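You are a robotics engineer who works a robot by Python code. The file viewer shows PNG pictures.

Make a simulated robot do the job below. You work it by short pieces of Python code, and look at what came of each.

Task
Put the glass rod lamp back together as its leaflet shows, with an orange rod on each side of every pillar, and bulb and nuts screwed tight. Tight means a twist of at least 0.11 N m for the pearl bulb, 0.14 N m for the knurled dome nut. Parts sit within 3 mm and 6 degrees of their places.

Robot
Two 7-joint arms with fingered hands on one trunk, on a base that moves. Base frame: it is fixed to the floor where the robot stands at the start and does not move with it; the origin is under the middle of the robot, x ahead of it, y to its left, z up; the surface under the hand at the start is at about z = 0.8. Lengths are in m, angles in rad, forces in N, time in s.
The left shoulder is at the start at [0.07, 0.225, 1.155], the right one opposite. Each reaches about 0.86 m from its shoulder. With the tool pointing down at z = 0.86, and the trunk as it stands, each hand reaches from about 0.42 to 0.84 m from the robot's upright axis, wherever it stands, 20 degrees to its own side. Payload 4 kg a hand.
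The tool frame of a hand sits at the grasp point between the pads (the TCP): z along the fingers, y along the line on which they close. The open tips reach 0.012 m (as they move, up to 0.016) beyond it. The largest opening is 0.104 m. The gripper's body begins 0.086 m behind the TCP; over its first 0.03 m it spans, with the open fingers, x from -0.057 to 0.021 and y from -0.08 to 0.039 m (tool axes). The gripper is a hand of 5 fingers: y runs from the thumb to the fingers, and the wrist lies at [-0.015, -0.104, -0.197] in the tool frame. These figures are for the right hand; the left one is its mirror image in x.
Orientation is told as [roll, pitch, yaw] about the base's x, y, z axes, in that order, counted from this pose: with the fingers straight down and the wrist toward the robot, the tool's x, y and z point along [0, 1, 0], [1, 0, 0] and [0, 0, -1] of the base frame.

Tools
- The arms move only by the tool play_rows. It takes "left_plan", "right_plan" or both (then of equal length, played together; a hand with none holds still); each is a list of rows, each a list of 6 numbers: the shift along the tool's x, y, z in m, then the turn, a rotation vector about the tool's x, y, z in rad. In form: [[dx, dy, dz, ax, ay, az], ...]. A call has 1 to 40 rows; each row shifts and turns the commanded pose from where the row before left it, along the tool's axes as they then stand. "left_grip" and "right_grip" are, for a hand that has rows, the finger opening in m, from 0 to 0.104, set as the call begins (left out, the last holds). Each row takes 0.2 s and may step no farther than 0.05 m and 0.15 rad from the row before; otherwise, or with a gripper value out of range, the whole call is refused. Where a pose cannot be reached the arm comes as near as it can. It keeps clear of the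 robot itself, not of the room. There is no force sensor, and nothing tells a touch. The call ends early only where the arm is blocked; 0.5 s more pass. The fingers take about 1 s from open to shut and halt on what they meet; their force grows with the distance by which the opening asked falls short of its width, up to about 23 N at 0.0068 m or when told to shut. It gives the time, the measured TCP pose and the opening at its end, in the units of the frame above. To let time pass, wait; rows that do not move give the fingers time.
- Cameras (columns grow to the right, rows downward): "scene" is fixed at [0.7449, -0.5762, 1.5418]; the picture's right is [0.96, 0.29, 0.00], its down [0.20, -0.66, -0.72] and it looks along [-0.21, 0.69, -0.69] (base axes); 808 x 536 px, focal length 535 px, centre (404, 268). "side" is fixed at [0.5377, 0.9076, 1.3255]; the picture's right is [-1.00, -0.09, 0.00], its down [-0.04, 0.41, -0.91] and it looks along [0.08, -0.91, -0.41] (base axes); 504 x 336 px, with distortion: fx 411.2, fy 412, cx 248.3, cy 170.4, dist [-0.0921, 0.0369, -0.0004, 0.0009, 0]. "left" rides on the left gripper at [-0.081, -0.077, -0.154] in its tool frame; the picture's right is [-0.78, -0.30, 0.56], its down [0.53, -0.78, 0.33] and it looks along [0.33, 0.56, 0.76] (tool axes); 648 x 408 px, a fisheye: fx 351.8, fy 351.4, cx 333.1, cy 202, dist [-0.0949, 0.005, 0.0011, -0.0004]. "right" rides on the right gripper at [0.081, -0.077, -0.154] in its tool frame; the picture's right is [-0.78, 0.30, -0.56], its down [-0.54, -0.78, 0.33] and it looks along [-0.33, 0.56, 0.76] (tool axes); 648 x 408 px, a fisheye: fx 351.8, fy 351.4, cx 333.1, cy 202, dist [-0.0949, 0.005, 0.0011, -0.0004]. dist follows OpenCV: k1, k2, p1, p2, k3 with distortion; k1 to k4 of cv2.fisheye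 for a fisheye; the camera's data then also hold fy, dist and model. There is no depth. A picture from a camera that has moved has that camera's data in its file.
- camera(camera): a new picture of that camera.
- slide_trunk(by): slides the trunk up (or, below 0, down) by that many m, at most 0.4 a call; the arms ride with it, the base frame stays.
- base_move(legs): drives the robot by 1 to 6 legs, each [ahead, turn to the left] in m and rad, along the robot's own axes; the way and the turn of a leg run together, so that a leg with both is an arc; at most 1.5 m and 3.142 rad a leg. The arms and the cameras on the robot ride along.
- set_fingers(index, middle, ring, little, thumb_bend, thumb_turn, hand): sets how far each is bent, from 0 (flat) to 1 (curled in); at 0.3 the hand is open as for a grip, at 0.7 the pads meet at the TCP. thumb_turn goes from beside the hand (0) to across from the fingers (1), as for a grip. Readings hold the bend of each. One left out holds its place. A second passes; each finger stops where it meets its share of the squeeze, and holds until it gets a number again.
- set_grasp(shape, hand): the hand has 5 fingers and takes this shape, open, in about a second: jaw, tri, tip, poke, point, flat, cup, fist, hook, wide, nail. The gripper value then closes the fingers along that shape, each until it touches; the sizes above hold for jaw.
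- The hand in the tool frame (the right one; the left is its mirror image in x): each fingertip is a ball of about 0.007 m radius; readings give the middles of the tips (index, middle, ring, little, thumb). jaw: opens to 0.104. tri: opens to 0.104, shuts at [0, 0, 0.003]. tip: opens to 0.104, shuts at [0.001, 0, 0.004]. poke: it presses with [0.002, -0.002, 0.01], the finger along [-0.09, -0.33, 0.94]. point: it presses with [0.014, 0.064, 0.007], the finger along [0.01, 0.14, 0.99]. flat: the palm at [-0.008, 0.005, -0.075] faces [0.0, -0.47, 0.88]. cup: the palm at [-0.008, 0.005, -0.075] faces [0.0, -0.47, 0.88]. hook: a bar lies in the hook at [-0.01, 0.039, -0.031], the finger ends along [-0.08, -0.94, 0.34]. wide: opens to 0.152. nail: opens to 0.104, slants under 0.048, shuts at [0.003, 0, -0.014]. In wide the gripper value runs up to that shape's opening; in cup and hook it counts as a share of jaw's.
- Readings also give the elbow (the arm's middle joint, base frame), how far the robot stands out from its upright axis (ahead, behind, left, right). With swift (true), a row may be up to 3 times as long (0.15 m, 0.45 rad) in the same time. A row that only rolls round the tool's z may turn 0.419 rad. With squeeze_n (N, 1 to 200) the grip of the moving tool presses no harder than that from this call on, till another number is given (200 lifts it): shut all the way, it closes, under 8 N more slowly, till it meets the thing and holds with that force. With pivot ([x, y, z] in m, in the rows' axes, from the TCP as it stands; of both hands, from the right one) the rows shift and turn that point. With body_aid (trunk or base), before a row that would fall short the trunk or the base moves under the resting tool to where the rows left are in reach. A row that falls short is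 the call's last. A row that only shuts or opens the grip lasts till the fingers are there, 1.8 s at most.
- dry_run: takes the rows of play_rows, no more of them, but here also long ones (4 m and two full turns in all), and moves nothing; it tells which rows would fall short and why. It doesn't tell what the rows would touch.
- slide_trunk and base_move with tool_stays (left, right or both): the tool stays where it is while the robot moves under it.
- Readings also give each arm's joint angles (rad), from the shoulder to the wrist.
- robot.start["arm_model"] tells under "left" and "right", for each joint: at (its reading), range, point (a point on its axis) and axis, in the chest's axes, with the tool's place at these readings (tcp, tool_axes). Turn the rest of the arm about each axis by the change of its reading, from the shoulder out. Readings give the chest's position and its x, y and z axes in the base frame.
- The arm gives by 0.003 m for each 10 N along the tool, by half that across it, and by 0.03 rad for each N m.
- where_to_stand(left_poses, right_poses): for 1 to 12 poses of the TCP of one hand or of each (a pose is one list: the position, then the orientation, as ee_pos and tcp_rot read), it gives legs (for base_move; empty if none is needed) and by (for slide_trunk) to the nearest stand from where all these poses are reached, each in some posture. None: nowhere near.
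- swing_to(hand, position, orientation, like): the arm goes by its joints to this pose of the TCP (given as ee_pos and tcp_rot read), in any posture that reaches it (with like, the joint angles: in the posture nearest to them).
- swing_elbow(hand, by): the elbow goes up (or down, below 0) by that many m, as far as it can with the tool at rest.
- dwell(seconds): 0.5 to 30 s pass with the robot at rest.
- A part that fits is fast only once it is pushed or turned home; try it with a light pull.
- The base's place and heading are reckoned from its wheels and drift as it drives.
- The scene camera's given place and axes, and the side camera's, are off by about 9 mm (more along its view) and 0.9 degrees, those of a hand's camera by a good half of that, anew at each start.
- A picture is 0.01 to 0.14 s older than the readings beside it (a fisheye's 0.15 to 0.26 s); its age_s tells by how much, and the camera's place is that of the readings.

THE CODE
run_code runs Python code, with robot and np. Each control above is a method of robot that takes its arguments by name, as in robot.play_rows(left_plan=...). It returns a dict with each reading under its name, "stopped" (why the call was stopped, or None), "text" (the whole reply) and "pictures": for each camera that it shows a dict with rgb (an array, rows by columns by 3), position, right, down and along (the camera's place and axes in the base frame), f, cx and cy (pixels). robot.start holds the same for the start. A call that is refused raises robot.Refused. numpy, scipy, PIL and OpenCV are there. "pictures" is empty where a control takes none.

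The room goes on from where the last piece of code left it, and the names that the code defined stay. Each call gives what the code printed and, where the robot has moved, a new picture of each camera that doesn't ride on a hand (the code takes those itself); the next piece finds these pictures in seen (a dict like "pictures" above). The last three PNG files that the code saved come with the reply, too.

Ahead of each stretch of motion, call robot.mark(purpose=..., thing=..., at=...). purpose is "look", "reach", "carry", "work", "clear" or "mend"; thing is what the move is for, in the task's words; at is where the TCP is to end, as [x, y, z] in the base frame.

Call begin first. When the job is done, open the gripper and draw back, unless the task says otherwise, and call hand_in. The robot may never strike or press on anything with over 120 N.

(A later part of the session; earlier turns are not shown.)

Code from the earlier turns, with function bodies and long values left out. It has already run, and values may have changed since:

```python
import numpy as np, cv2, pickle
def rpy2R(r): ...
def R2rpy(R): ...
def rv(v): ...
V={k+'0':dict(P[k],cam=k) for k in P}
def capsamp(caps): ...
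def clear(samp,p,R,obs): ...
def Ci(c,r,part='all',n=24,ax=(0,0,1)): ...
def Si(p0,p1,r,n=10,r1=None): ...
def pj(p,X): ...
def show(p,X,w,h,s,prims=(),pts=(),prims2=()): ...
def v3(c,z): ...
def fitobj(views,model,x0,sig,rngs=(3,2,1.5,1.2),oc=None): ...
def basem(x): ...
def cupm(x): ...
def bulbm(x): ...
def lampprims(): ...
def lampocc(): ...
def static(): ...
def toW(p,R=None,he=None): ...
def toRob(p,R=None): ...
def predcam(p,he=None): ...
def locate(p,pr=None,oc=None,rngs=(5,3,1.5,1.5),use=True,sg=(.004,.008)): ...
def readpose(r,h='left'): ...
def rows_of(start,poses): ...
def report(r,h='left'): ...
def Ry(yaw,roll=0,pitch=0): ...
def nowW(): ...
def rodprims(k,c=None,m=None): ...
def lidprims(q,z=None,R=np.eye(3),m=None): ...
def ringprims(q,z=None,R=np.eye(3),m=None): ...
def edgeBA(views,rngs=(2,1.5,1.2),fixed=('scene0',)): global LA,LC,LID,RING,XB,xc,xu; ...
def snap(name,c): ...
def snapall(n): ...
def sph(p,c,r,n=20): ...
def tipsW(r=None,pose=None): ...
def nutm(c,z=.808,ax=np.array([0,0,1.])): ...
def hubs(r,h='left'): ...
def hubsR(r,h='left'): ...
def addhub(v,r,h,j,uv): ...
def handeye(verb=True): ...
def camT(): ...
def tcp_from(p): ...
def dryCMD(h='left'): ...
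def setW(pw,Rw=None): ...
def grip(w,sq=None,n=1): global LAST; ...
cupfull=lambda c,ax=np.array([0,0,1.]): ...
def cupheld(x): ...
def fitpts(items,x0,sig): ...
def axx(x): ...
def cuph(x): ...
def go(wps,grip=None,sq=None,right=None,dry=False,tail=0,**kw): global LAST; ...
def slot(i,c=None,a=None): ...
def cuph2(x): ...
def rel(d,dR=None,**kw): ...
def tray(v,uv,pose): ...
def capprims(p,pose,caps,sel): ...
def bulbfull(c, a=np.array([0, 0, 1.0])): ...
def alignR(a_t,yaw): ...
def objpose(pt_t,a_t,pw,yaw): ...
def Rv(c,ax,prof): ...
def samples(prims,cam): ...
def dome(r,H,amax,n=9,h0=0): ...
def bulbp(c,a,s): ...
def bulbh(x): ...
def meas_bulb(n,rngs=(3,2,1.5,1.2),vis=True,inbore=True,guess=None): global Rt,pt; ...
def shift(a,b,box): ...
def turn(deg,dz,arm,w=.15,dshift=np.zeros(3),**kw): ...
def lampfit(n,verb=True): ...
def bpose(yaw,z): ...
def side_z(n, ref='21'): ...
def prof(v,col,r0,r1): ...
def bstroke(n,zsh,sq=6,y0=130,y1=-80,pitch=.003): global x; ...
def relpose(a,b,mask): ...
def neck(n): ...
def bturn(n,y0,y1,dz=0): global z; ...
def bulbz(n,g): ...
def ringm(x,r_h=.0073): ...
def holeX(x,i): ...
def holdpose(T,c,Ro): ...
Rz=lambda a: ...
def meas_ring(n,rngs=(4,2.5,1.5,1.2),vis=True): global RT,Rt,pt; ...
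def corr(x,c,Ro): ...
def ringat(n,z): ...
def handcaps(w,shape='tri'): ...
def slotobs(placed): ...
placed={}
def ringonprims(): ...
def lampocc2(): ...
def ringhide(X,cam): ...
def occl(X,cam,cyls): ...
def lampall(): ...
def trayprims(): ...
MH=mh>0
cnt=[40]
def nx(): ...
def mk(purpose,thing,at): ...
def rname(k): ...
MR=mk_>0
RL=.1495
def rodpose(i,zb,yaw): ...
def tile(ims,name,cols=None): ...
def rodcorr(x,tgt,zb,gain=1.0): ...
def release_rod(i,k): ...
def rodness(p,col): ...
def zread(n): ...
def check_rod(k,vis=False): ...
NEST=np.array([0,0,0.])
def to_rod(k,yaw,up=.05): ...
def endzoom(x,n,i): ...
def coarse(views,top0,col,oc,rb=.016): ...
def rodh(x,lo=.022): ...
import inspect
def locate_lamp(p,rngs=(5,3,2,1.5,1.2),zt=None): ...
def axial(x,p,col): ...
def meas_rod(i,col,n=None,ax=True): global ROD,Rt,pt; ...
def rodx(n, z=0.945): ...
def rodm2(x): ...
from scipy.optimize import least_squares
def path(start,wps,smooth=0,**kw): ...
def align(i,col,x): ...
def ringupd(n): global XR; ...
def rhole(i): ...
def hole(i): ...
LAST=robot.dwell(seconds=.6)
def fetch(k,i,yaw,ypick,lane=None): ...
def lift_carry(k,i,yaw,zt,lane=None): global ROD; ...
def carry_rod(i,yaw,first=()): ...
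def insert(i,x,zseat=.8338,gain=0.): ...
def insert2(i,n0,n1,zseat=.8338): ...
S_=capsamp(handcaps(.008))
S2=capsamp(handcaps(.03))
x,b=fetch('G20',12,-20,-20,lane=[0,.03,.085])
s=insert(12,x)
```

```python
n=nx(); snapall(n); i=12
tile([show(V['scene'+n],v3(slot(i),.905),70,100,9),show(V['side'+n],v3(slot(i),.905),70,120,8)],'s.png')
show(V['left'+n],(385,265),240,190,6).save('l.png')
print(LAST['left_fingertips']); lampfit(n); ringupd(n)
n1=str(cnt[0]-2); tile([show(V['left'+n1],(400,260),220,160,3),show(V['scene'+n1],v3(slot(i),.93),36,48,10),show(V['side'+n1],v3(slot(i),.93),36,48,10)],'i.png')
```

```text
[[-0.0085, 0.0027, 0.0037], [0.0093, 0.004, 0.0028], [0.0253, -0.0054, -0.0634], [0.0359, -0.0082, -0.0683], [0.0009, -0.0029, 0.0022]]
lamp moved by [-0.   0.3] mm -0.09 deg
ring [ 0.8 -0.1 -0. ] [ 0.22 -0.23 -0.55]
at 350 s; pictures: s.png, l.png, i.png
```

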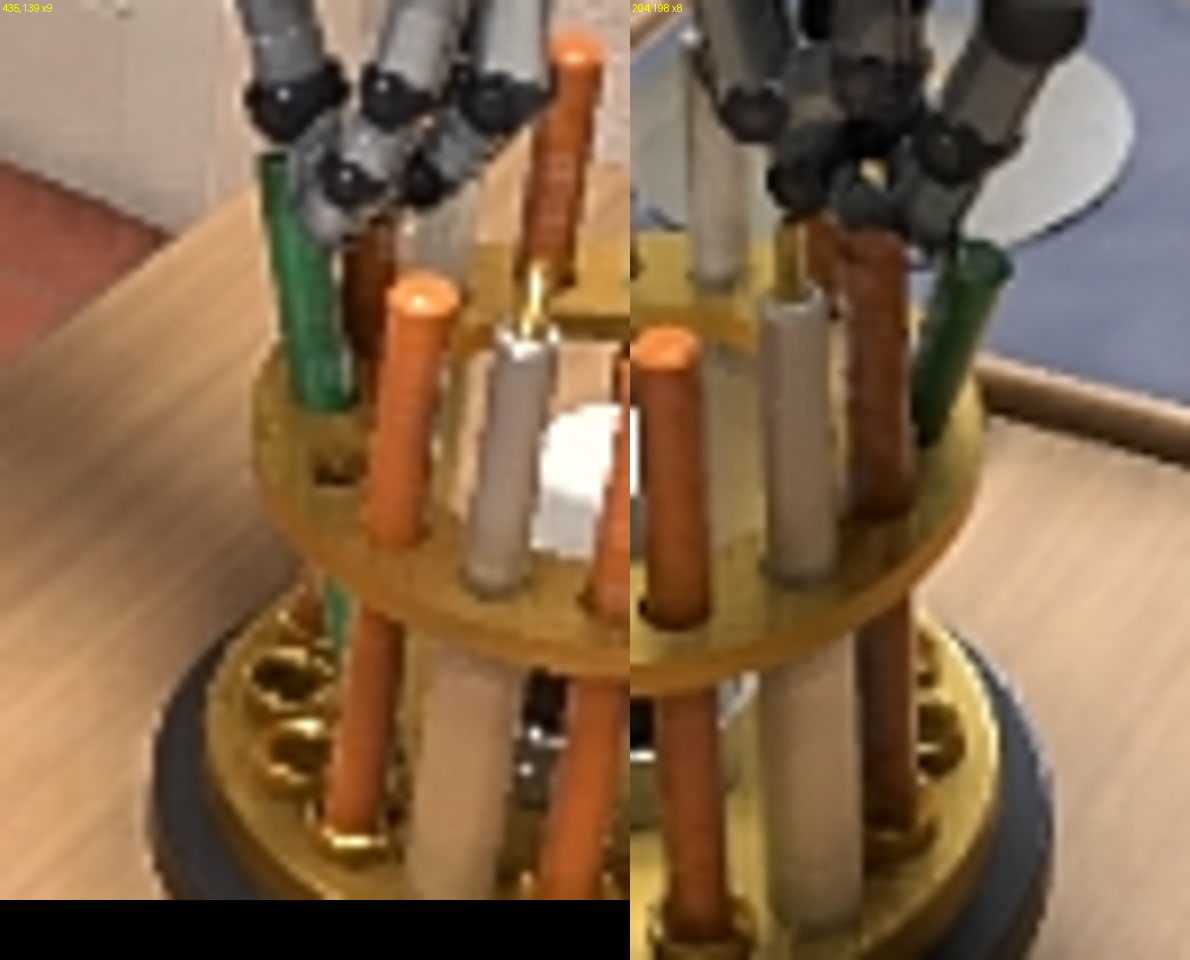

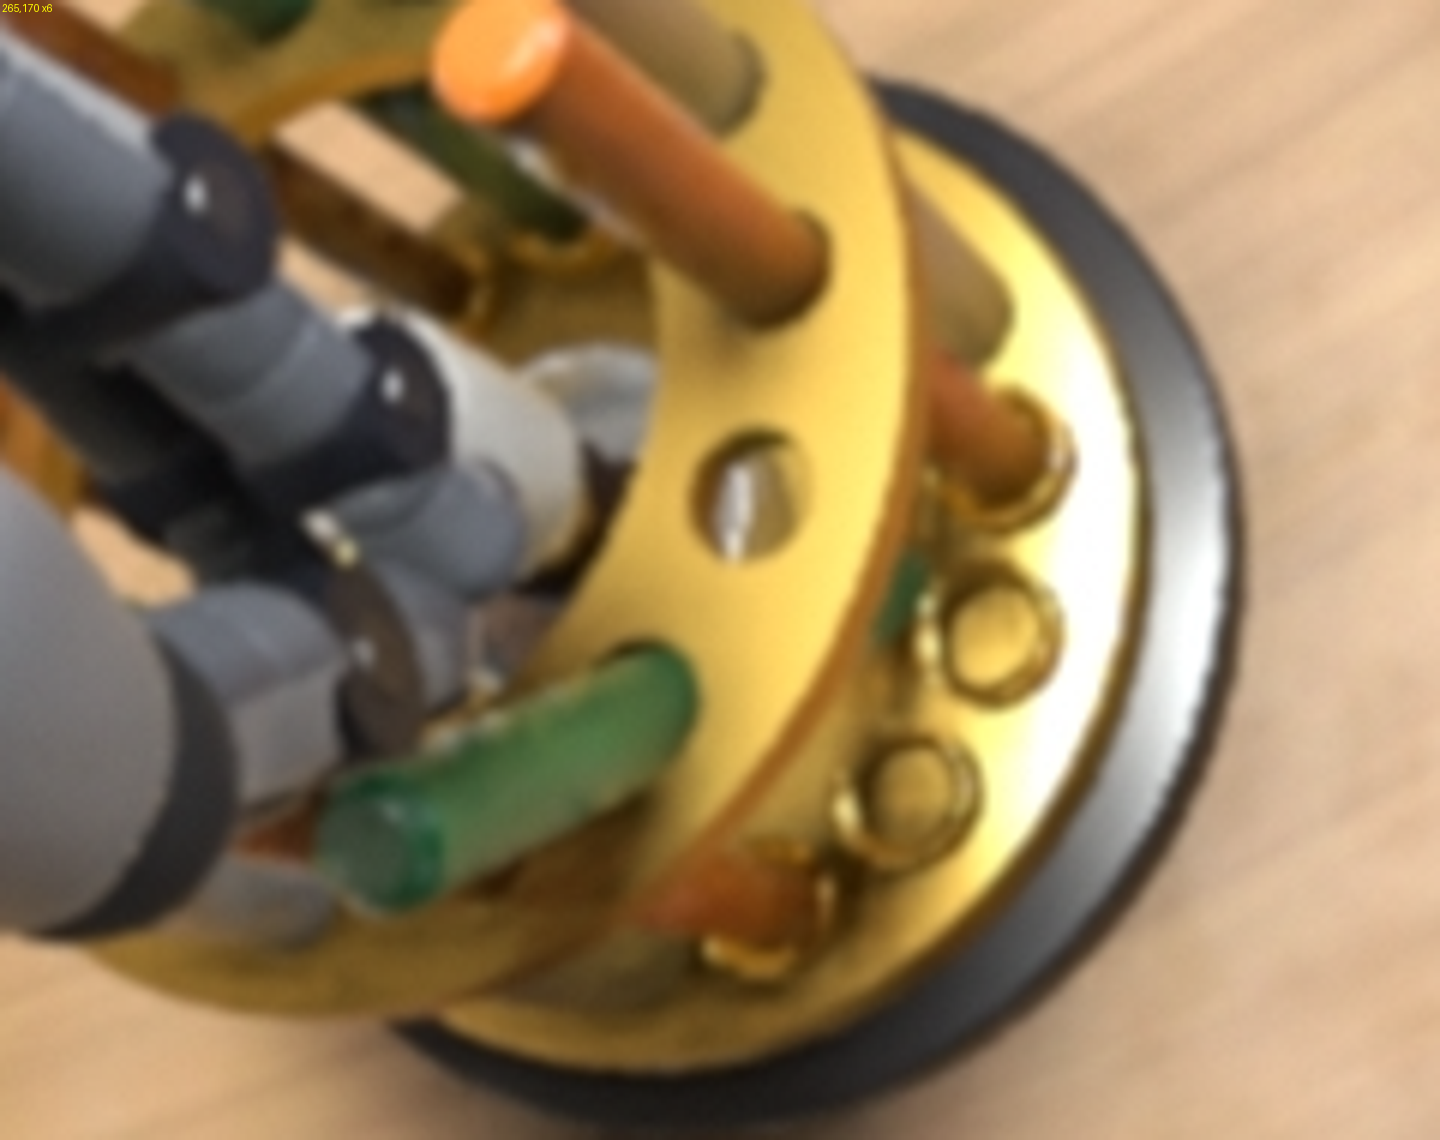

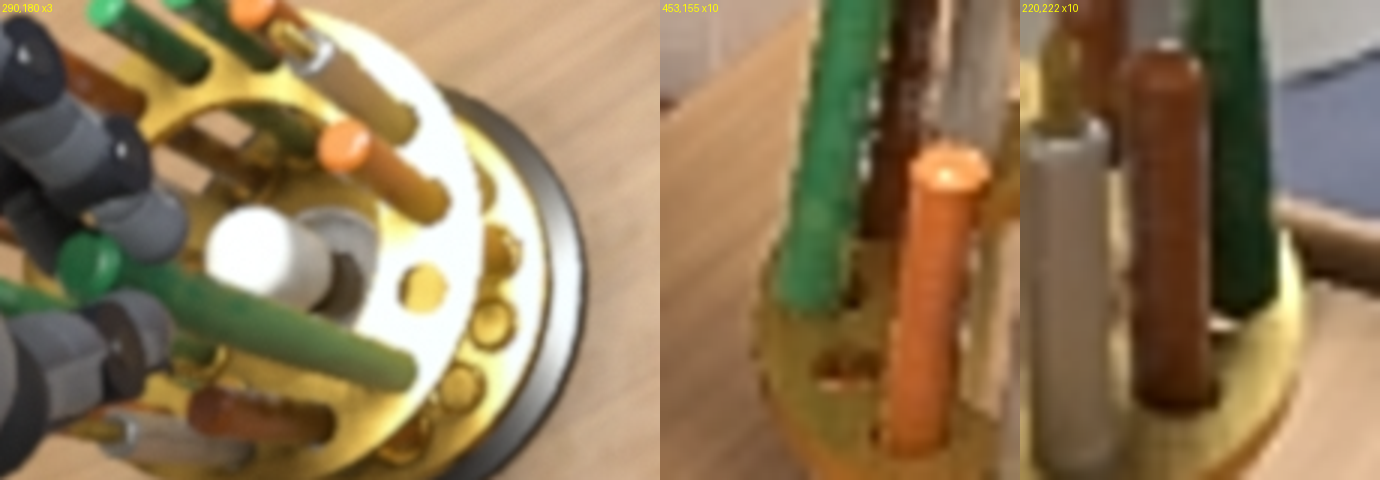

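```python
p=V['left'+n]; p['mask']=MR
dx=locate_lamp(p,zt=zread(n)+.001); pt,Rt=tcp_from(p); V['tmp']=dict(p,mask=None); oc=lampocc2(); vs=['tmp','scene'+n,'side'+n]
obs=[(V['tmp'],(265+378/6,170+843/6)),(V['side'+n],(204+(982-630)/8,198+262/8))]
top=least_squares(lambda q:np.concatenate([pj(p_,q[None])[0]-uv for p_,uv in obs]),v3(slot(12),.98)); print(top.x,top.fun); top=top.x
a=top-v3(rhole(12),.918); x0=np.r_[top,a[0]/a[2],a[1]/a[2]]
def rodm3(x):
    a=axx(x); c=x[:3]; f=lambda z:c-a*(c[2]-z)/a[2]
    return [Si(c-.002*a,f(.926),.0064,14),Ci(c-.0006*a,.006,'far',10,a)]
x,sd=fitobj(vs,rodm3,x0,[.001,.001,.001,.02,.02],rngs=(2.5,1.5,1.2),oc=oc); a=axx(x); b=x[:3]-RL*a
f=lambda z:x[:3]-a*(x[2]-z)/a[2]
print('top-slot',np.round(1000*(x[:2]-slot(i)),1),x[2],'at ring',np.round(1000*(f(.918)[:2]-rhole(i)),1),'foot',np.round(1000*(b[:2]-slot(i)),1),b[2],'tilt',np.degrees(np.arccos(a[2])),'az',np.degrees(np.arctan2(a[1],a[0])))
pr=rodm3(x)+[Si(f(.89),b+.002*a,.0064,8),Ci(b+.0006*a,.006,'near',9,a)]
tile([show(V['tmp'],(375,290),130,90,6,pr),show(V['scene'+n],v3(slot(i),.915),40,80,8,pr),show(V['side'+n],v3(slot(i),.94),40,70,8,pr)],'h.png')
print(pt,nowW()[0],slot(12),slot(11),slot(13))
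XT=x.copy()
```

```text
[0.5896 0.3511 0.9728] [ 0.1021  0.1487 -0.4678 -0.2665]
  fit [(28, 0.37), (36, 0.31), (32, 0.17)]
top-slot [-17.   15.5] 0.9736722652236822 at ring [-0.6  1.2] foot [ 25.7 -18.9] 0.8346198769159094 tilt 21.54704719660875 az 141.1684117970428
[0.604  0.335  0.9783] [0.6069 0.334  0.9765] [0.6062 0.3367] [0.6093 0.3632] [0.6142 0.3113]
at 350 s; pictures: h.png
```

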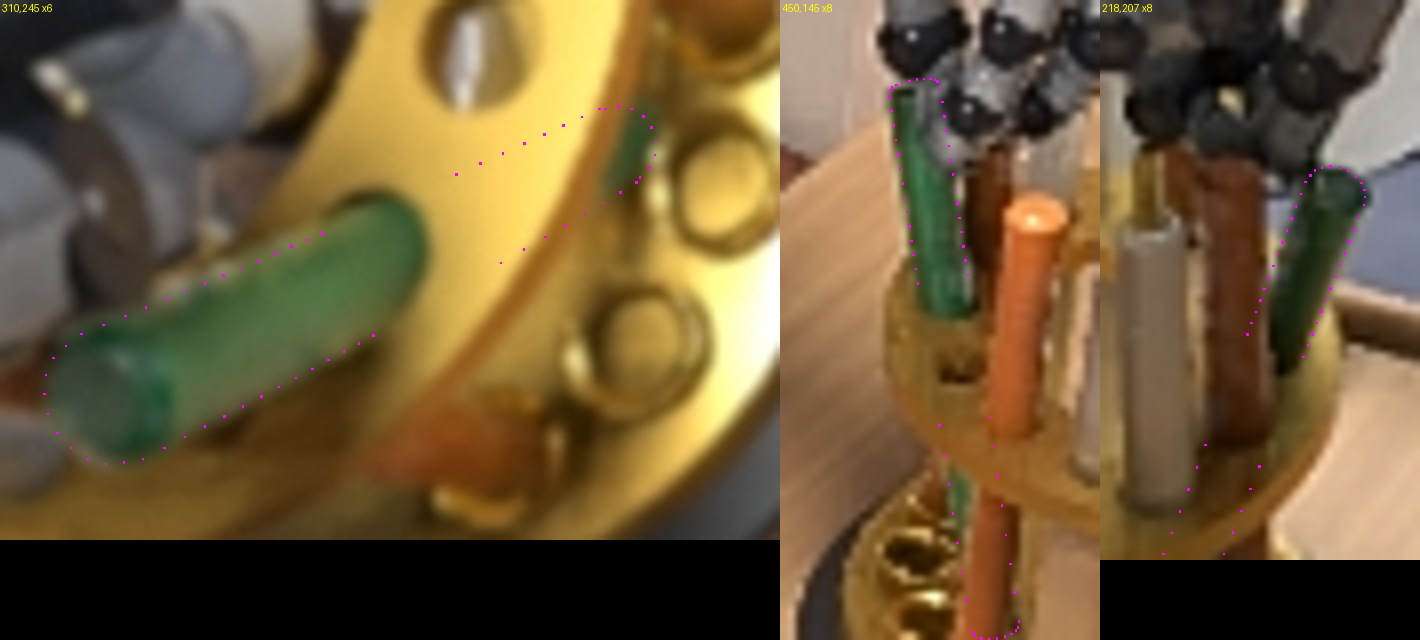

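```python
aT=axx(XT); topT=XT[:3]; print(NEST)
def tiltR(a,yaw):
    v=np.cross([0,0,1.],a); return rv(v/np.linalg.norm(v)*np.arccos(a[2]))@Ry(yaw)
S_=capsamp(handcaps(.008)); S2=capsamp(handcaps(.03)); S3=capsamp(handcaps(.036))
for dep in (.008,):
  for yw in (-90,-80,-70,-60,-50,-40,-30,-20):
    R=tiltR(aT,yw); g=topT-dep*aT-R@NEST
    print(dep,yw,clear(S_,g,R,slotobs(placed)),clear(S2,g,R,slotobs(placed)),clear(S3,g,R,slotobs(placed)),end=' ')
    p0,R0=nowW(); go([(p0+[0,0,.03],R0),(g+.03*aT,R),(g,R)],dry=True)
```

```text
[0. 0. 0.]
0.008 -90 (0.0023, 't3', 'r11') (0.0042, 't3', 'r11') (0.0057, 't3', 'r11') 13 rows every row is in reach
0.008 -80 (0.0003, 't3', 'r11') (0.0006, 't3', 'r11') (0.0019, 't3', 'r11') 14 rows every row is in reach
0.008 -70 (0.0022, 't3', 'r11') (0.0039, 't3', 'r11') (0.0054, 't3', 'r11') 13 rows every row is in reach
0.008 -60 (0.0022, 'l2', 'B') (0.0022, 'l2', 'B') (0.0022, 'l2', 'B') 12 rows every row is in reach
0.008 -50 (0.0018, 'l2', 'B') (0.0018, 'l2', 'B') (0.0018, 'l2', 'B') 10 rows every row is in reach
0.008 -40 (0.0011, 'l2', 'B') (0.0011, 'l2', 'B') (0.0011, 'l2', 'B') 9 rows every row is in reach
0.008 -30 (-0.0008, 'l1', 'B') (-0.0008, 'l1', 'B') (-0.0008, 'l1', 'B') 8 rows every row is in reach
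0.008 -20 (0.0002, 'm3', 'r11') (0.0012, 'l1', 'B') (0.0012, 'l1', 'B') 7 rows every row is in reach
at 350 s; pictures: scene, side
```

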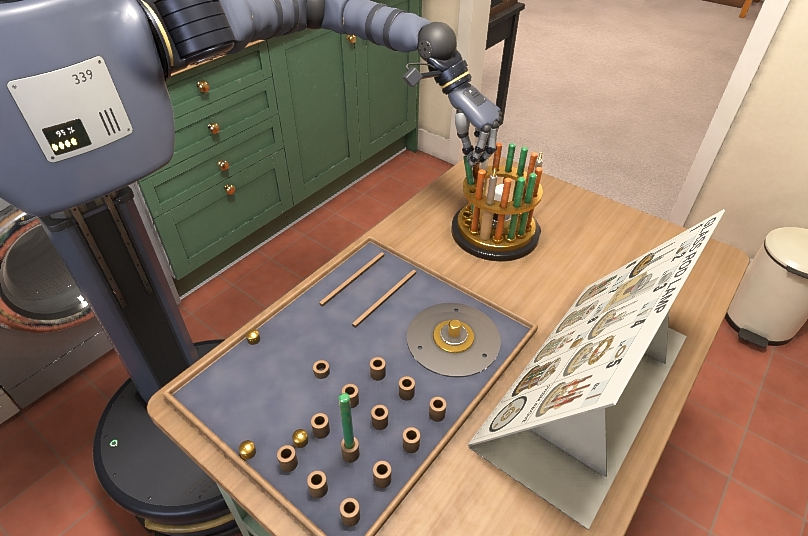

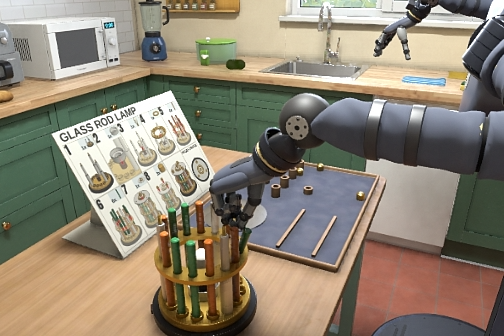

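```python
res=[]
ob=slotobs(placed)
for dep in (.004,.006):
  for yw in range(-110,140,10):
    for ro in (-12,-6,0,6,12):
      for pi_ in (-8,0,8):
        R=tiltR(aT,yw)@rv([0,np.radians(ro),0])@rv([np.radians(pi_),0,0]); c=topT-(dep+.004)*aT; g=c-R@[0,0,.004]
        cl=[clear(S_,g+l*aT,R,ob) for l in (0,.008,.016)]+[clear(S2,g+l*aT,R,ob) for l in (0,.01)]
        m=min(cl); res.append((m[0],dep,yw,ro,pi_,m[1:],round(np.degrees(np.arccos(-R[2,2])))))
res.sort(reverse=True)
for r_ in [r for r in res if r[2]<20][:25]: print(r_)
print()
for r_ in [r for r in res if r[2]>=20][:12]: print(r_)
```

```text
(0.0064, 0.004, -60, 12, 8, ('t3', 'r11'), 27)
(0.0061, 0.006, -50, 12, 0, ('m3', 'r11'), 30)
(0.0061, 0.006, -50, 12, -8, ('m3', 'r11'), 36)
(0.006, 0.004, -50, 12, -8, ('m3', 'r11'), 36)
(0.006, 0.004, -60, 6, 8, ('t3', 'r11'), 22)
(0.0059, 0.006, -50, 6, -8, ('m3', 'r11'), 33)
(0.0059, 0.004, -50, 12, 0, ('m3', 'r11'), 30)
(0.0059, 0.004, -50, 6, 0, ('m3', 'r11'), 26)
(0.0058, 0.006, -50, 6, 0, ('m3', 'r11'), 26)
(0.0058, 0.006, -60, 12, 8, ('t3', 'r11'), 27)
(0.0058, 0.004, -50, 12, 8, ('m3', 'r11'), 25)
(0.0058, 0.004, -50, 6, 8, ('m3', 'r11'), 20)
(0.0058, 0.004, -50, 6, -8, ('m3', 'r11'), 33)
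(0.0058, 0.004, -50, 0, 8, ('m3', 'r11'), 16)
(0.0057, 0.006, -50, 0, 8, ('m3', 'r11'), 16)
(0.0057, 0.004, -60, 0, 8, ('t3', 'r11'), 17)
(0.0056, 0.006, -50, 12, 8, ('m3', 'r11'), 25)
(0.0056, 0.006, -50, 6, 8, ('m3', 'r11'), 20)
(0.0056, 0.004, -60, 12, 0, ('t3', 'r11'), 31)
(0.0055, 0.006, -60, 6, 8, ('t3', 'r11'), 22)
(0.0055, 0.004, -50, 0, 0, ('l2', 'B'), 23)
(0.0055, 0.004, -60, 6, 0, ('t3', 'r11'), 26)
(0.0053, 0.004, -60, 0, 0, ('t3', 'r11'), 22)
(0.0053, 0.004, -60, -6, 8, ('t3', 'r11'), 12)
(0.0051, 0.006, -60, 12, 0, ('t3', 'r11'), 31)

(0.0009, 0.004, 130, -12, -8, ('i3', 'r11'), 25)
(0.0003, 0.006, 130, -12, -8, ('i3', 'r11'), 25)
(0.0003, 0.004, 130, -6, -8, ('i3', 'r11'), 20)
(0.0002, 0.004, 130, -12, 0, ('i3', 'r11'), 29)
(-0.0002, 0.004, 130, 0, -8, ('i3', 'r11'), 15)
(-0.0003, 0.006, 130, -6, -8, ('i3', 'r11'), 20)
(-0.0003, 0.004, 130, -6, 0, ('i3', 'r11'), 25)
(-0.0004, 0.006, 130, -12, 0, ('i3', 'r11'), 29)
(-0.0005, 0.004, 130, 6, -8, ('i3', 'r11'), 11)
(-0.0006, 0.004, 130, 0, 0, ('i3', 'r11'), 21)
(-0.0006, 0.004, 130, -12, 8, ('i3', 'r11'), 34)
(-0.0007, 0.006, 130, 0, -8, ('i3', 'r11'), 15)
at 350 s; pictures: none, as the robot has not moved
```

```python
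Rg=tiltR(aT,-52)@rv([0,np.radians(6),0])@rv([np.radians(2),0,0]); cg=topT-.009*aT; g=cg-Rg@[0,0.0005,.004]
p0,R0=nowW(); bias=pt-p0; print(bias,[clear(S2,g+l*aT,Rg,ob) for l in (0,.01,.02,.03)])
mk('mend',rname('G20'),g)
go([(p0+[0,0,.032],R0,.016)])
go([(g+.04*aT-bias+[0,0,.004],Rg),(g+.021*aT-bias,Rg,.012)],grip=.032,tail=2,w=.11)
n=nx(); snapall(n); p=V['left'+n]; p['mask']=MH
dx=locate_lamp(p,zt=zread(n)+.001); pt,Rt=tcp_from(p); V['tmp']=dict(p,mask=None); vs=['tmp','scene'+n,'side'+n]
x,sd=fitobj(vs,rodm3,XT,[.001,.001,.001,.02,.02],rngs=(2.5,1.5,1.2),oc=lampocc2())
print(np.round(1000*dx[:6],1),'rod moved',np.round(1000*(x-XT),1),'top in tool',np.round(1000*(x[:3]-pt)@Rt,1),'bias',np.round(1000*(pt-nowW()[0]),1))
pr=rodm3(x)
tile([show(V['tmp'],(375,270),150,110,6,pr,prims2=p['lpr']),show(V['scene'+n],v3(slot(i),.96),50,70,8,pr),show(V['side'+n],v3(slot(i),.96),50,70,8,pr)],'h.png')
```

```text
[-0.0029  0.001   0.0017] [(0.0108, 'l2', 'B'), (0.0144, 'm3', 'r11'), (0.0154, 'm3', 'r11'), (0.0202, 'm3', 'r11')]
t=351.5 stop=None left W=[0.6055 0.3353 1.009 ] rpy=[ -1.2  -2.  -20.1] w=0.0001 err=[  -1.4    1.3    0.4  -27.3  -30.8 -350.4] q=[2.053, 1.958, -1.981, 1.869, 1.395, -0.979, 0.059]
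t=354.5 stop=None left W=[0.5854 0.3576 0.9867] rpy=[ 17.4 -18.2 -73.5] w=0.0323 err=[  -1.6    2.4    0.1   91.   -65.1 -327.9] q=[2.339, 2.135, -2.145, 1.585, 2.07, -1.157, -1.484]
  fit [(38, 0.27), (37, 0.23), (29, 0.22)]
[-0.6 -0.7 -0.   0.   0.4 -0.4] rod moved [ 0.3 -0.6  0.6  8.3 -1. ] top in tool [-0.2  2.4 15.5] bias [-3.8  1.7  1. ]
at 355 s; pictures: scene, side, h.png
```

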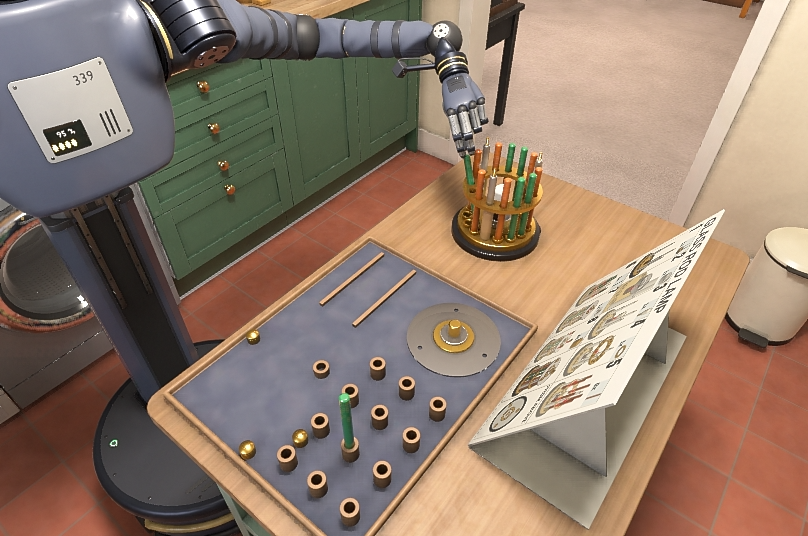

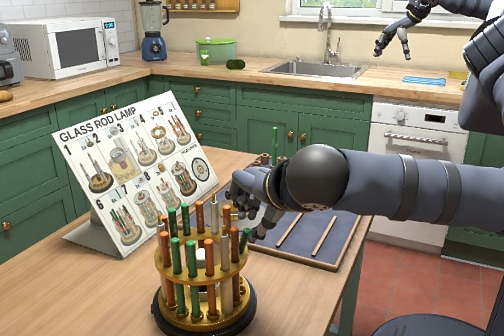

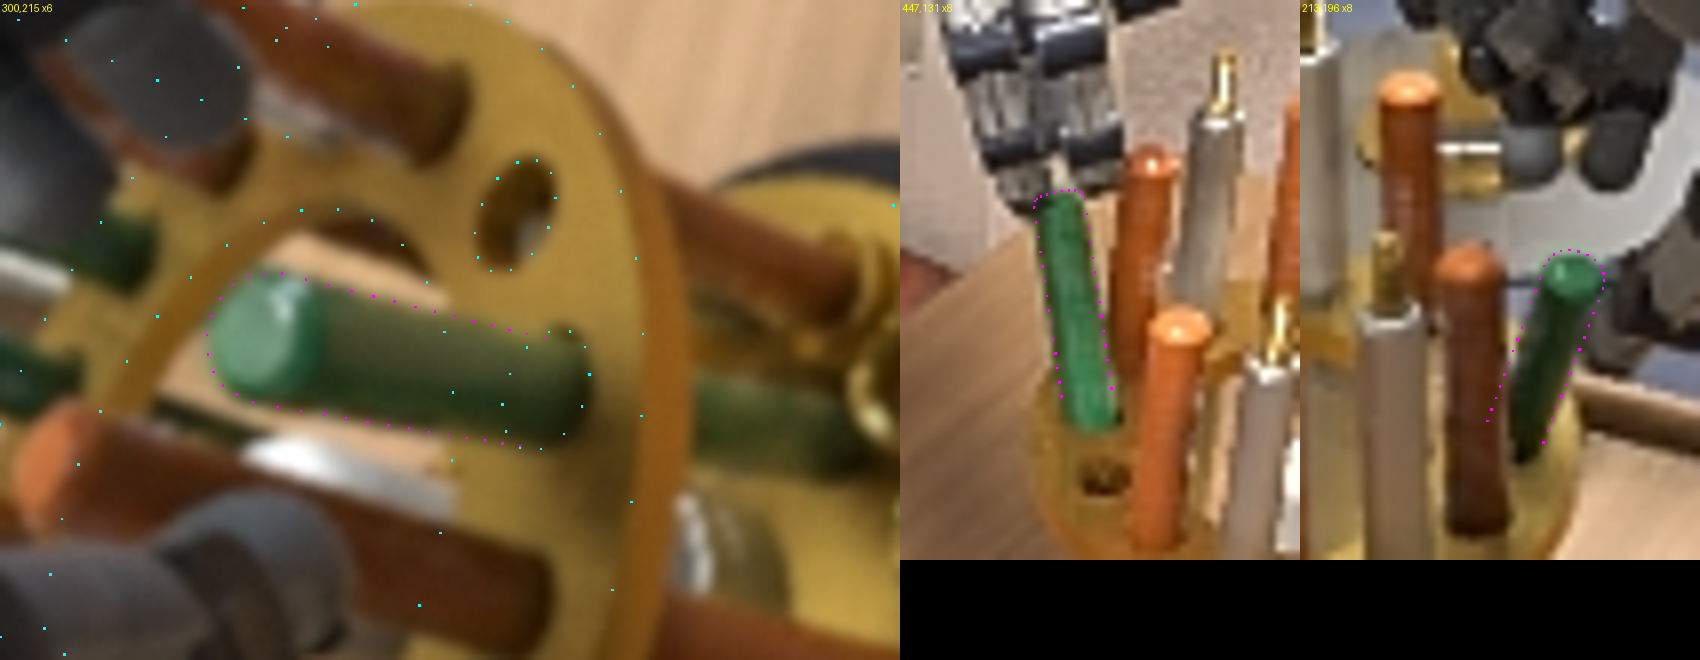

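```python
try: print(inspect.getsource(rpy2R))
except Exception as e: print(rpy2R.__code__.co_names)
R0=np.array([[0,1,0],[1,0,0],[0,0,-1.]]); report(LAST)
dx=locate_lamp(p,zt=zread(n)+.001); pt,Rt=tcp_from(p); V['tmp']=dict(p,mask=None)
x,sd=fitobj(vs,rodm3,XT,[.001,.001,.001,.02,.02],rngs=(2.5,1.5,1.2),oc=lampocc2())
print(np.round(1000*dx[:6],1),'rod moved',np.round(1000*(x-XT),1),'top in tool',np.round(1000*(x[:3]-pt)@Rt,1),'axis in tool',np.round(np.degrees(axx(x)@Rt),1),'bias',np.round(1000*(pt-nowW()[0]),1))
XT=x.copy(); aT=axx(XT); topT=XT[:3]
cg=topT-.0095*aT; g=cg-Rt@[0,0.0005,.004]
print([clear(S2,g+l*aT,Rt,ob) for l in (0,.01,.02)],[clear(S_,g+l*aT,Rt,ob) for l in (0,.01,.02,.03)], 1000*(g-pt))
```

```text
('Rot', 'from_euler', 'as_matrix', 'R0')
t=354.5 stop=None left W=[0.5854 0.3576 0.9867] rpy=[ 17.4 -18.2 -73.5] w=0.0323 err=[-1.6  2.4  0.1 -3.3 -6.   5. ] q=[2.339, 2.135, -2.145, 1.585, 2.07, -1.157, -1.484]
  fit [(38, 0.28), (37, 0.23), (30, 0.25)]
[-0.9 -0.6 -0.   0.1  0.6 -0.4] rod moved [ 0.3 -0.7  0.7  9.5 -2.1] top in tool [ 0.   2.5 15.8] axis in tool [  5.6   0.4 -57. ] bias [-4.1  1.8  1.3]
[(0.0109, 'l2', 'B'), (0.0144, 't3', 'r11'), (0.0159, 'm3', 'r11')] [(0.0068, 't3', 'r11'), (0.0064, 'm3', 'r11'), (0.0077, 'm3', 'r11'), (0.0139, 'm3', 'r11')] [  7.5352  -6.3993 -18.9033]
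at 355 s; pictures: none, as the robot has not moved
```

```python
pc,Rc_=nowW(); go([(pc+(g-pt),Rc_,.007)],tail=2)
n=nx(); snapall(n); p=V['left'+n]; p['mask']=MH
dx=locate_lamp(p,zt=zread(n)+.001); pt,Rt=tcp_from(p); V['tmp']=dict(p,mask=None); vs=['tmp','scene'+n,'side'+n]
print('top in tool',np.round(1000*(XT[:3]-pt)@Rt,1),'axis at balls',np.round(1000*(XT[:3]-.0095*aT-pt)@Rt,1))
pr=rodm3(XT)
tile([show(V['tmp'],(360,265),150,110,6,pr),show(V['scene'+n],v3(slot(i),.96),50,70,8,pr),show(V['side'+n],v3(slot(i),.96),50,70,8,pr)],'h.png')
```

```text
t=356.0 stop=None left W=[0.5928 0.3509 0.9678] rpy=[ 17.4 -18.2 -73.5] w=0.0323 err=[-1.8  2.1  0.2 -3.3 -6.   5. ] q=[2.368, 2.122, -2.229, 1.56, 2.079, -1.11, -1.517]
top in tool [ 0.2 -0.7 -6.5] axis at balls [-0.7 -0.8  2.9]
at 356 s; pictures: scene, side, h.png
```

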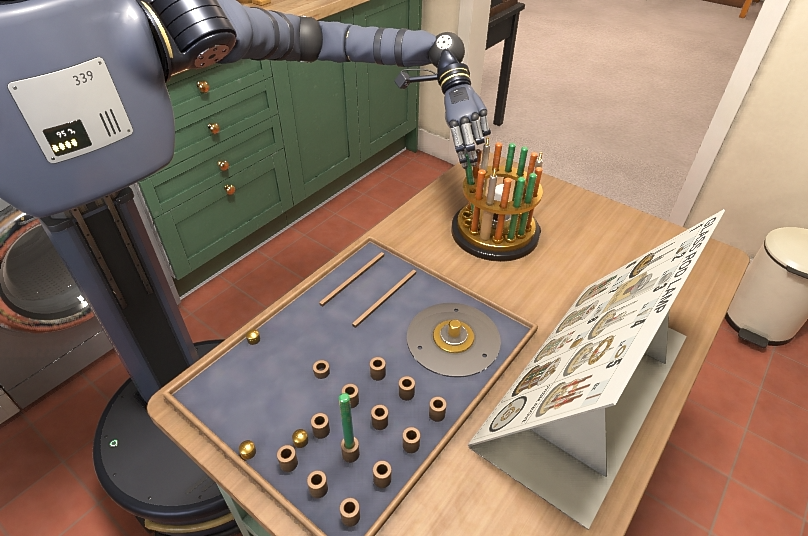

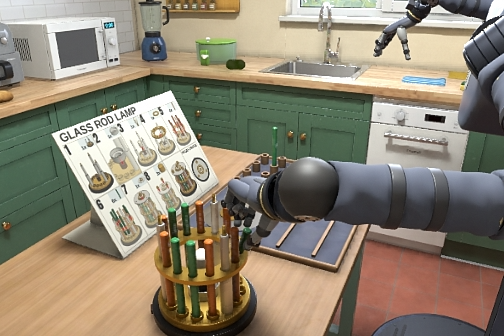

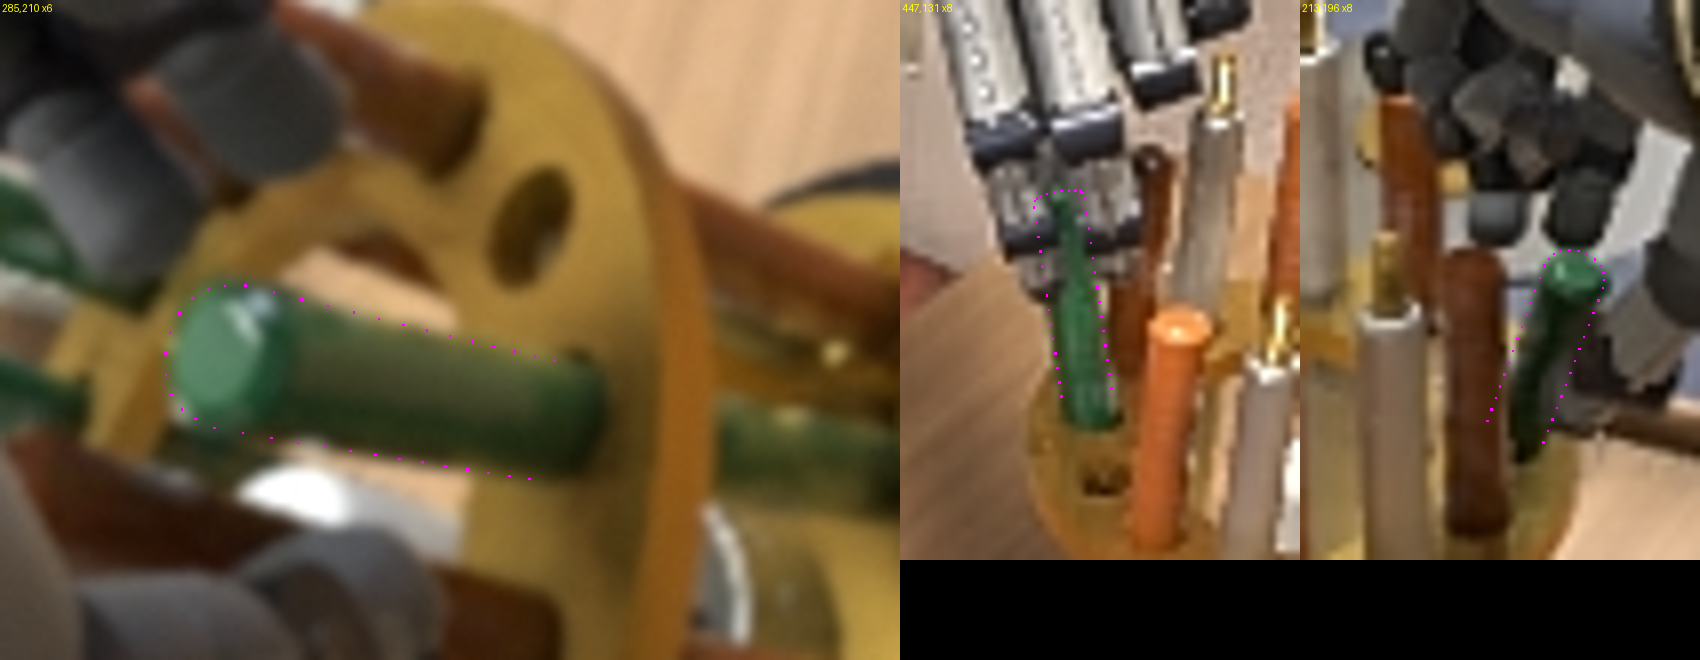

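```python
r=grip(0,9,n=2); T=np.array(r['left_fingertips']); assert .0165<T[:2,1].mean()-T[4,1]<.026
n=nx(); snapall(n); p=V['left'+n]; p['mask']=MR
dx=locate_lamp(p,zt=zread(n)+.001); pt,Rt=tcp_from(p); V['tmp']=dict(p,mask=None); vs=['tmp','scene'+n,'side'+n]
x0=XT.copy(); x0[:3]+=Rt@[.0005,.001,0]
x,sd=fitobj(vs,rodm3,x0,[.001,.001,.001,.02,.02],rngs=(2.5,1.5,1.2),oc=lampocc2()); a=axx(x)
print('top in tool',np.round(1000*(x[:3]-pt)@Rt,1),'tilt',np.degrees(np.arccos(a[2])))
pr=rodm3(x)
tile([show(V['tmp'],(360,265),150,110,6,pr),show(V['scene'+n],v3(slot(i),.96),50,70,8,pr),show(V['side'+n],v3(slot(i),.96),50,70,8,pr)],'h.png')
Hh=v3(rhole(12),.918); top=x[:3]; a0=(top-Hh)/np.linalg.norm(top-Hh); s0=np.linalg.norm(top-Hh); ax_=np.cross(a0,[0,0,1.]); th0=np.arcsin(np.linalg.norm(ax_)); ax_/=np.linalg.norm(ax_)
pc,Rc_=nowW(); bias=pt-pc
def st(ds,dth,dyaw):
    dR=rv(ax_*dth); a1=dR@a0; dR=rv(a1*np.radians(dyaw))@dR
    return Hh+(s0+ds)*a1+dR@(pt-top)-bias,dR@Rc_
W3=[(*st(.012,np.radians(2.5),0),.004),(*st(.028,np.radians(6),0),.007),(*st(.042,np.radians(13),12),.01),(*st(.046,th0,45),.01)]
P_=go(W3,dry=True,w=.1)
for q in P_:
    pw,Rw=toW(*q); print(clear(S_,pw+bias,Rw,ob),end=' ')
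print(np.degrees(R2rpy(W3[-1][1])),np.degrees(th0),s0)
print(clear(S_,W3[-1][0]+bias-[0,0,.918+s0+.046-.983],W3[-1][1],ob))
```

```text
t=358.1 stop=None left W=[0.5929 0.351  0.9675] rpy=[ 17.4 -18.2 -73.5] w=0.008 err=[-1.7  2.2 -0.1 -3.3 -6.   5. ] q=[2.368, 2.122, -2.229, 1.56, 2.079, -1.11, -1.518]
  tips [[-0.0088, 0.01, 0.0032], [0.0089, 0.0077, 0.0033], [0.0246, -0.0072, -0.0626], [0.0359, -0.0067, -0.0681], [0.0003, -0.0134, 0.0015]] [0.68, 0.7, 1.0, 1.0, 0.65, 1.0]
  fit [(30, 0.26), (33, 0.33), (27, 0.15)]
top in tool [ 0.7  1.1 -6.9] tilt 20.326201957281103
15 rows every row is in reach
(0.0066, 't3', 'r11') (0.007, 't3', 'r11') (0.0074, 't3', 'r11') (0.0076, 'm3', 'r11') (0.0082, 't3', 'r11') (0.0102, 't3', 'r11') (0.0141, 't3', 'r11') (0.0189, 't3', 'r11') (0.0222, 't3', 'r11') (0.0234, 't3', 'r11') (0.0246, 't3', 'r11') (0.0258, 't3', 'r11') (0.0273, 't3', 'r11') (0.0288, 't3', 'r11') (0.0296, 't3', 'r11') [  4.6435  -0.5159 -26.6944] 21.241371424854545 0.061163141631705734
(0.0098, 't3', 'r11')
at 358 s; pictures: scene, side, h.png
```

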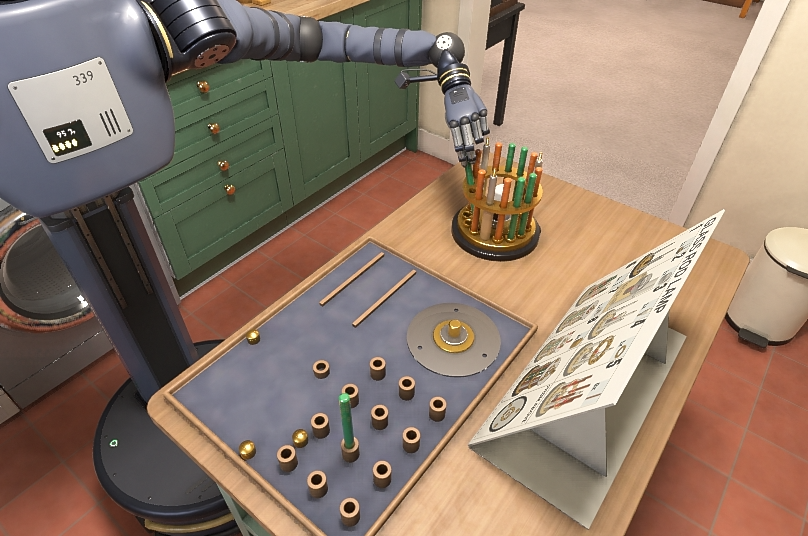

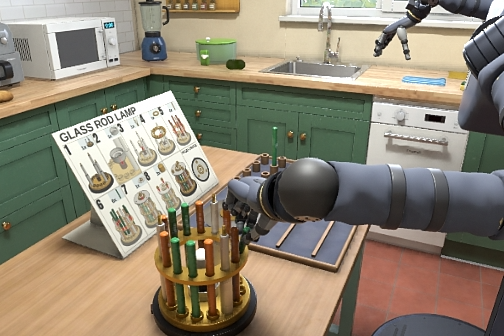

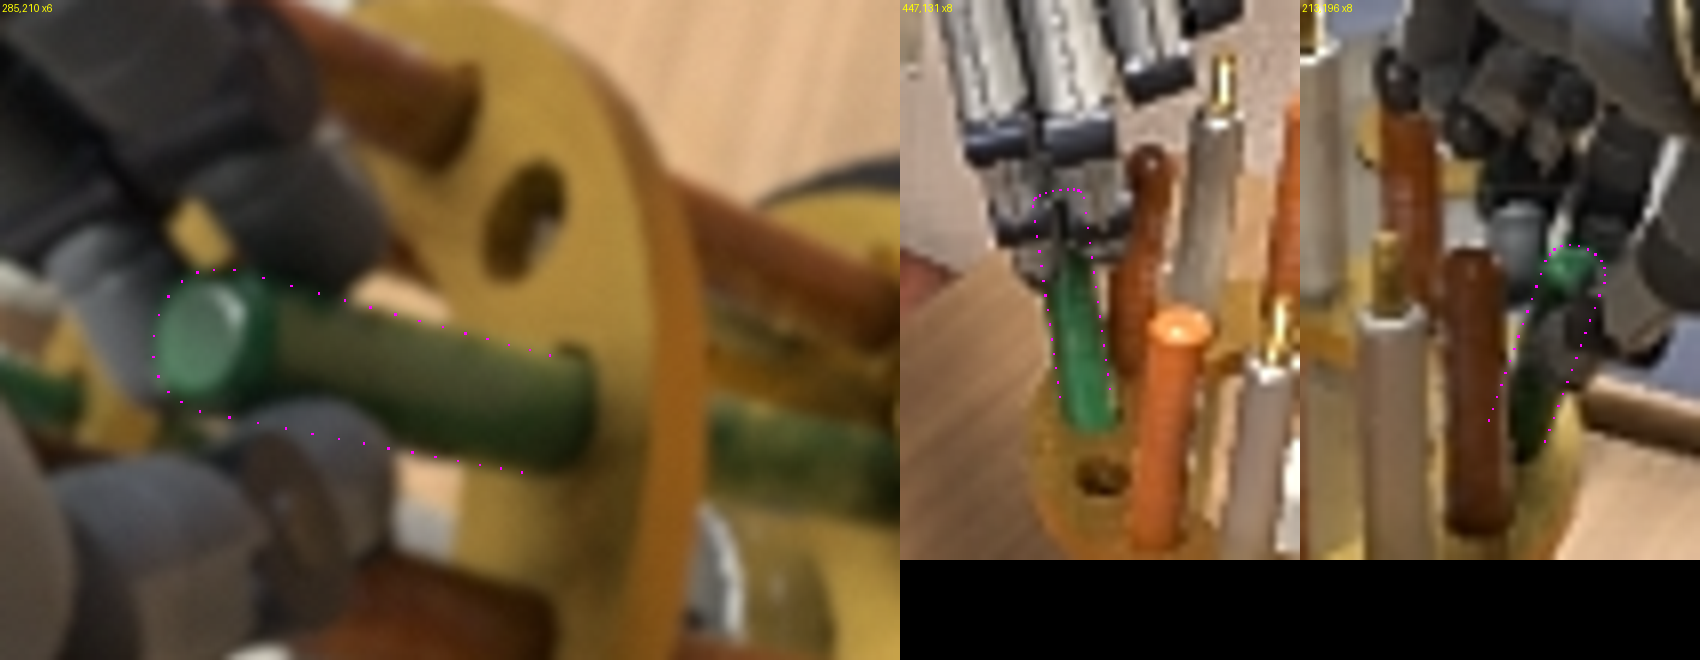

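```python
mk('mend',rname('G20'),v3(slot(12),1.01)); nG=n
go([(*st(.012,np.radians(2.5),0),.004)],tail=1); n=nx(); snapall(n); ringupd(n); print(shift(V['left'+nG],V['left'+n],(305,250,345,285)))
tile([show(V['left'+n],(380,265),190,120,5),show(V['scene'+n],v3(slot(i),.92),50,85,7)],'h.png')
```

```text
t=359.5 stop=None left W=[0.5927 0.3512 0.9804] rpy=[ 15.9 -16.3 -73.4] w=0.008 err=[-0.6  1.4  0.5 -6.1 -7.8 -0.7] q=[2.335, 2.089, -2.187, 1.573, 2.065, -1.133, -1.461]
ring [ 0.3 -0.1 -0. ] [ 0.14 -0.18 -0.46]
(array([ 0.54, -0.17]), 0.91)
at 360 s; pictures: scene, side, h.png
```

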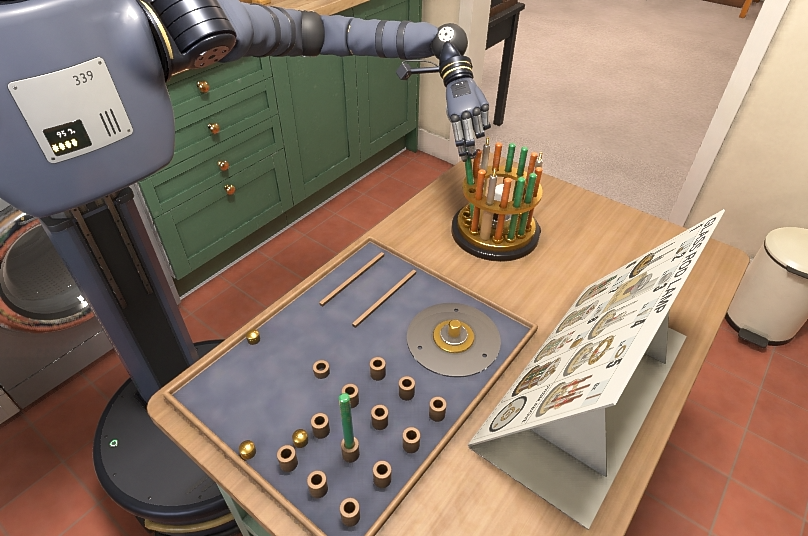

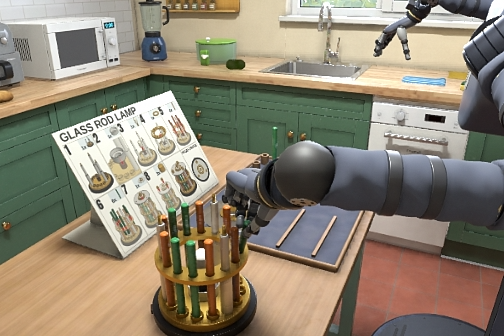

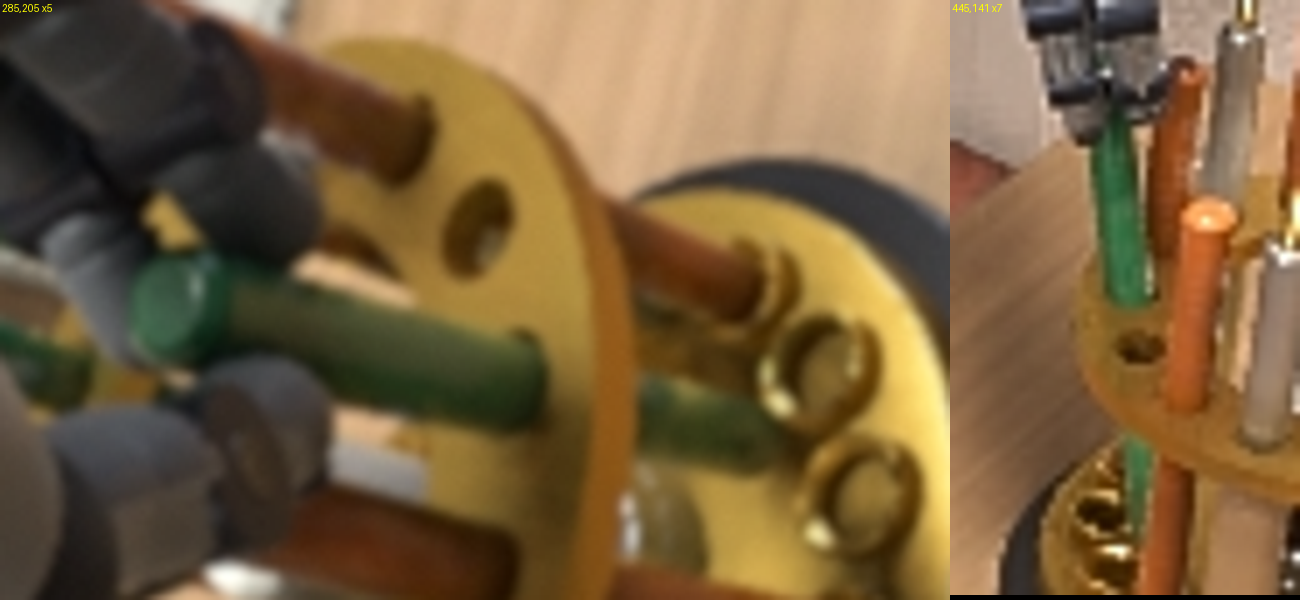

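```python
W3=[(*st(.026,np.radians(7),0),.007),(*st(.034,np.radians(14),15),.01),(*st(.034,th0,46),.01),(*st(.02,th0,46),.008)]
P_=go(W3,dry=True,w=.1); print(min(clear(S_,toW(*q)[0]+bias,toW(*q)[1],ob) for q in P_))
go(W3,w=.1,tail=2); n=nx(); snapall(n); ringupd(n); print(shift(V['left'+nG],V['left'+n],(305,250,345,285)))
TOPT=(top-pt)@Rt
p=V['left'+n]; p['mask']=MR
dx=locate_lamp(p,zt=zread(n)+.001); pt,Rt=tcp_from(p); V['tmp']=dict(p,mask=None); vs=['tmp','scene'+n,'side'+n]
t0=pt+Rt@TOPT; a=t0-v3(rhole(12),.918)
x,sd=fitobj(vs,rodm2,np.r_[t0,a[0]/a[2],a[1]/a[2]],[.001,.001,.001,.015,.015],rngs=(2.5,1.5,1.2),oc=lampocc2()); b=x[:3]-RL*axx(x)
print('top-slot',np.round(1000*(x[:2]-slot(i)),1),'bottom-slot',np.round(1000*(b[:2]-slot(i)),1),'zb',round(b[2],4),'in tool',np.round(1000*(x[:3]-pt)@Rt,1))
pr=rodm2(x); cupc=[Ci(v3(slot(i),.84),.0075,'all',12)]
tile([show(V['tmp'],(375,275),150,90,6,pr,prims2=cupc),show(V['scene'+n],v3(slot(i),.91),40,90,8,pr,prims2=cupc),show(V['side'+n],v3(slot(i),.91),40,110,6,pr)],'h.png')
```

```text
14 rows every row is in reach
(0.0074, 't3', 'r11')
t=362.8 stop=None left W=[0.6081 0.337  0.9944] rpy=[  4.7  -0.7 -25.7] w=0.0077 err=[-1.5  0.6  2.7  0.3 -3.6 -0.6] q=[2.047, 1.934, -2.025, 1.871, 1.346, -0.955, -0.028]
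ring [ 0.3 -0.1  0. ] [ 0.15 -0.05 -0.48]
None
  fit [(46, 0.21), (47, 0.33), (37, 0.29)]
top-slot [ 1.6 -1.9] bottom-slot [-1.2  0.3] zb 0.8515 in tool [-0.1  0.7 -7.5]
at 363 s; pictures: scene, side, h.png
```

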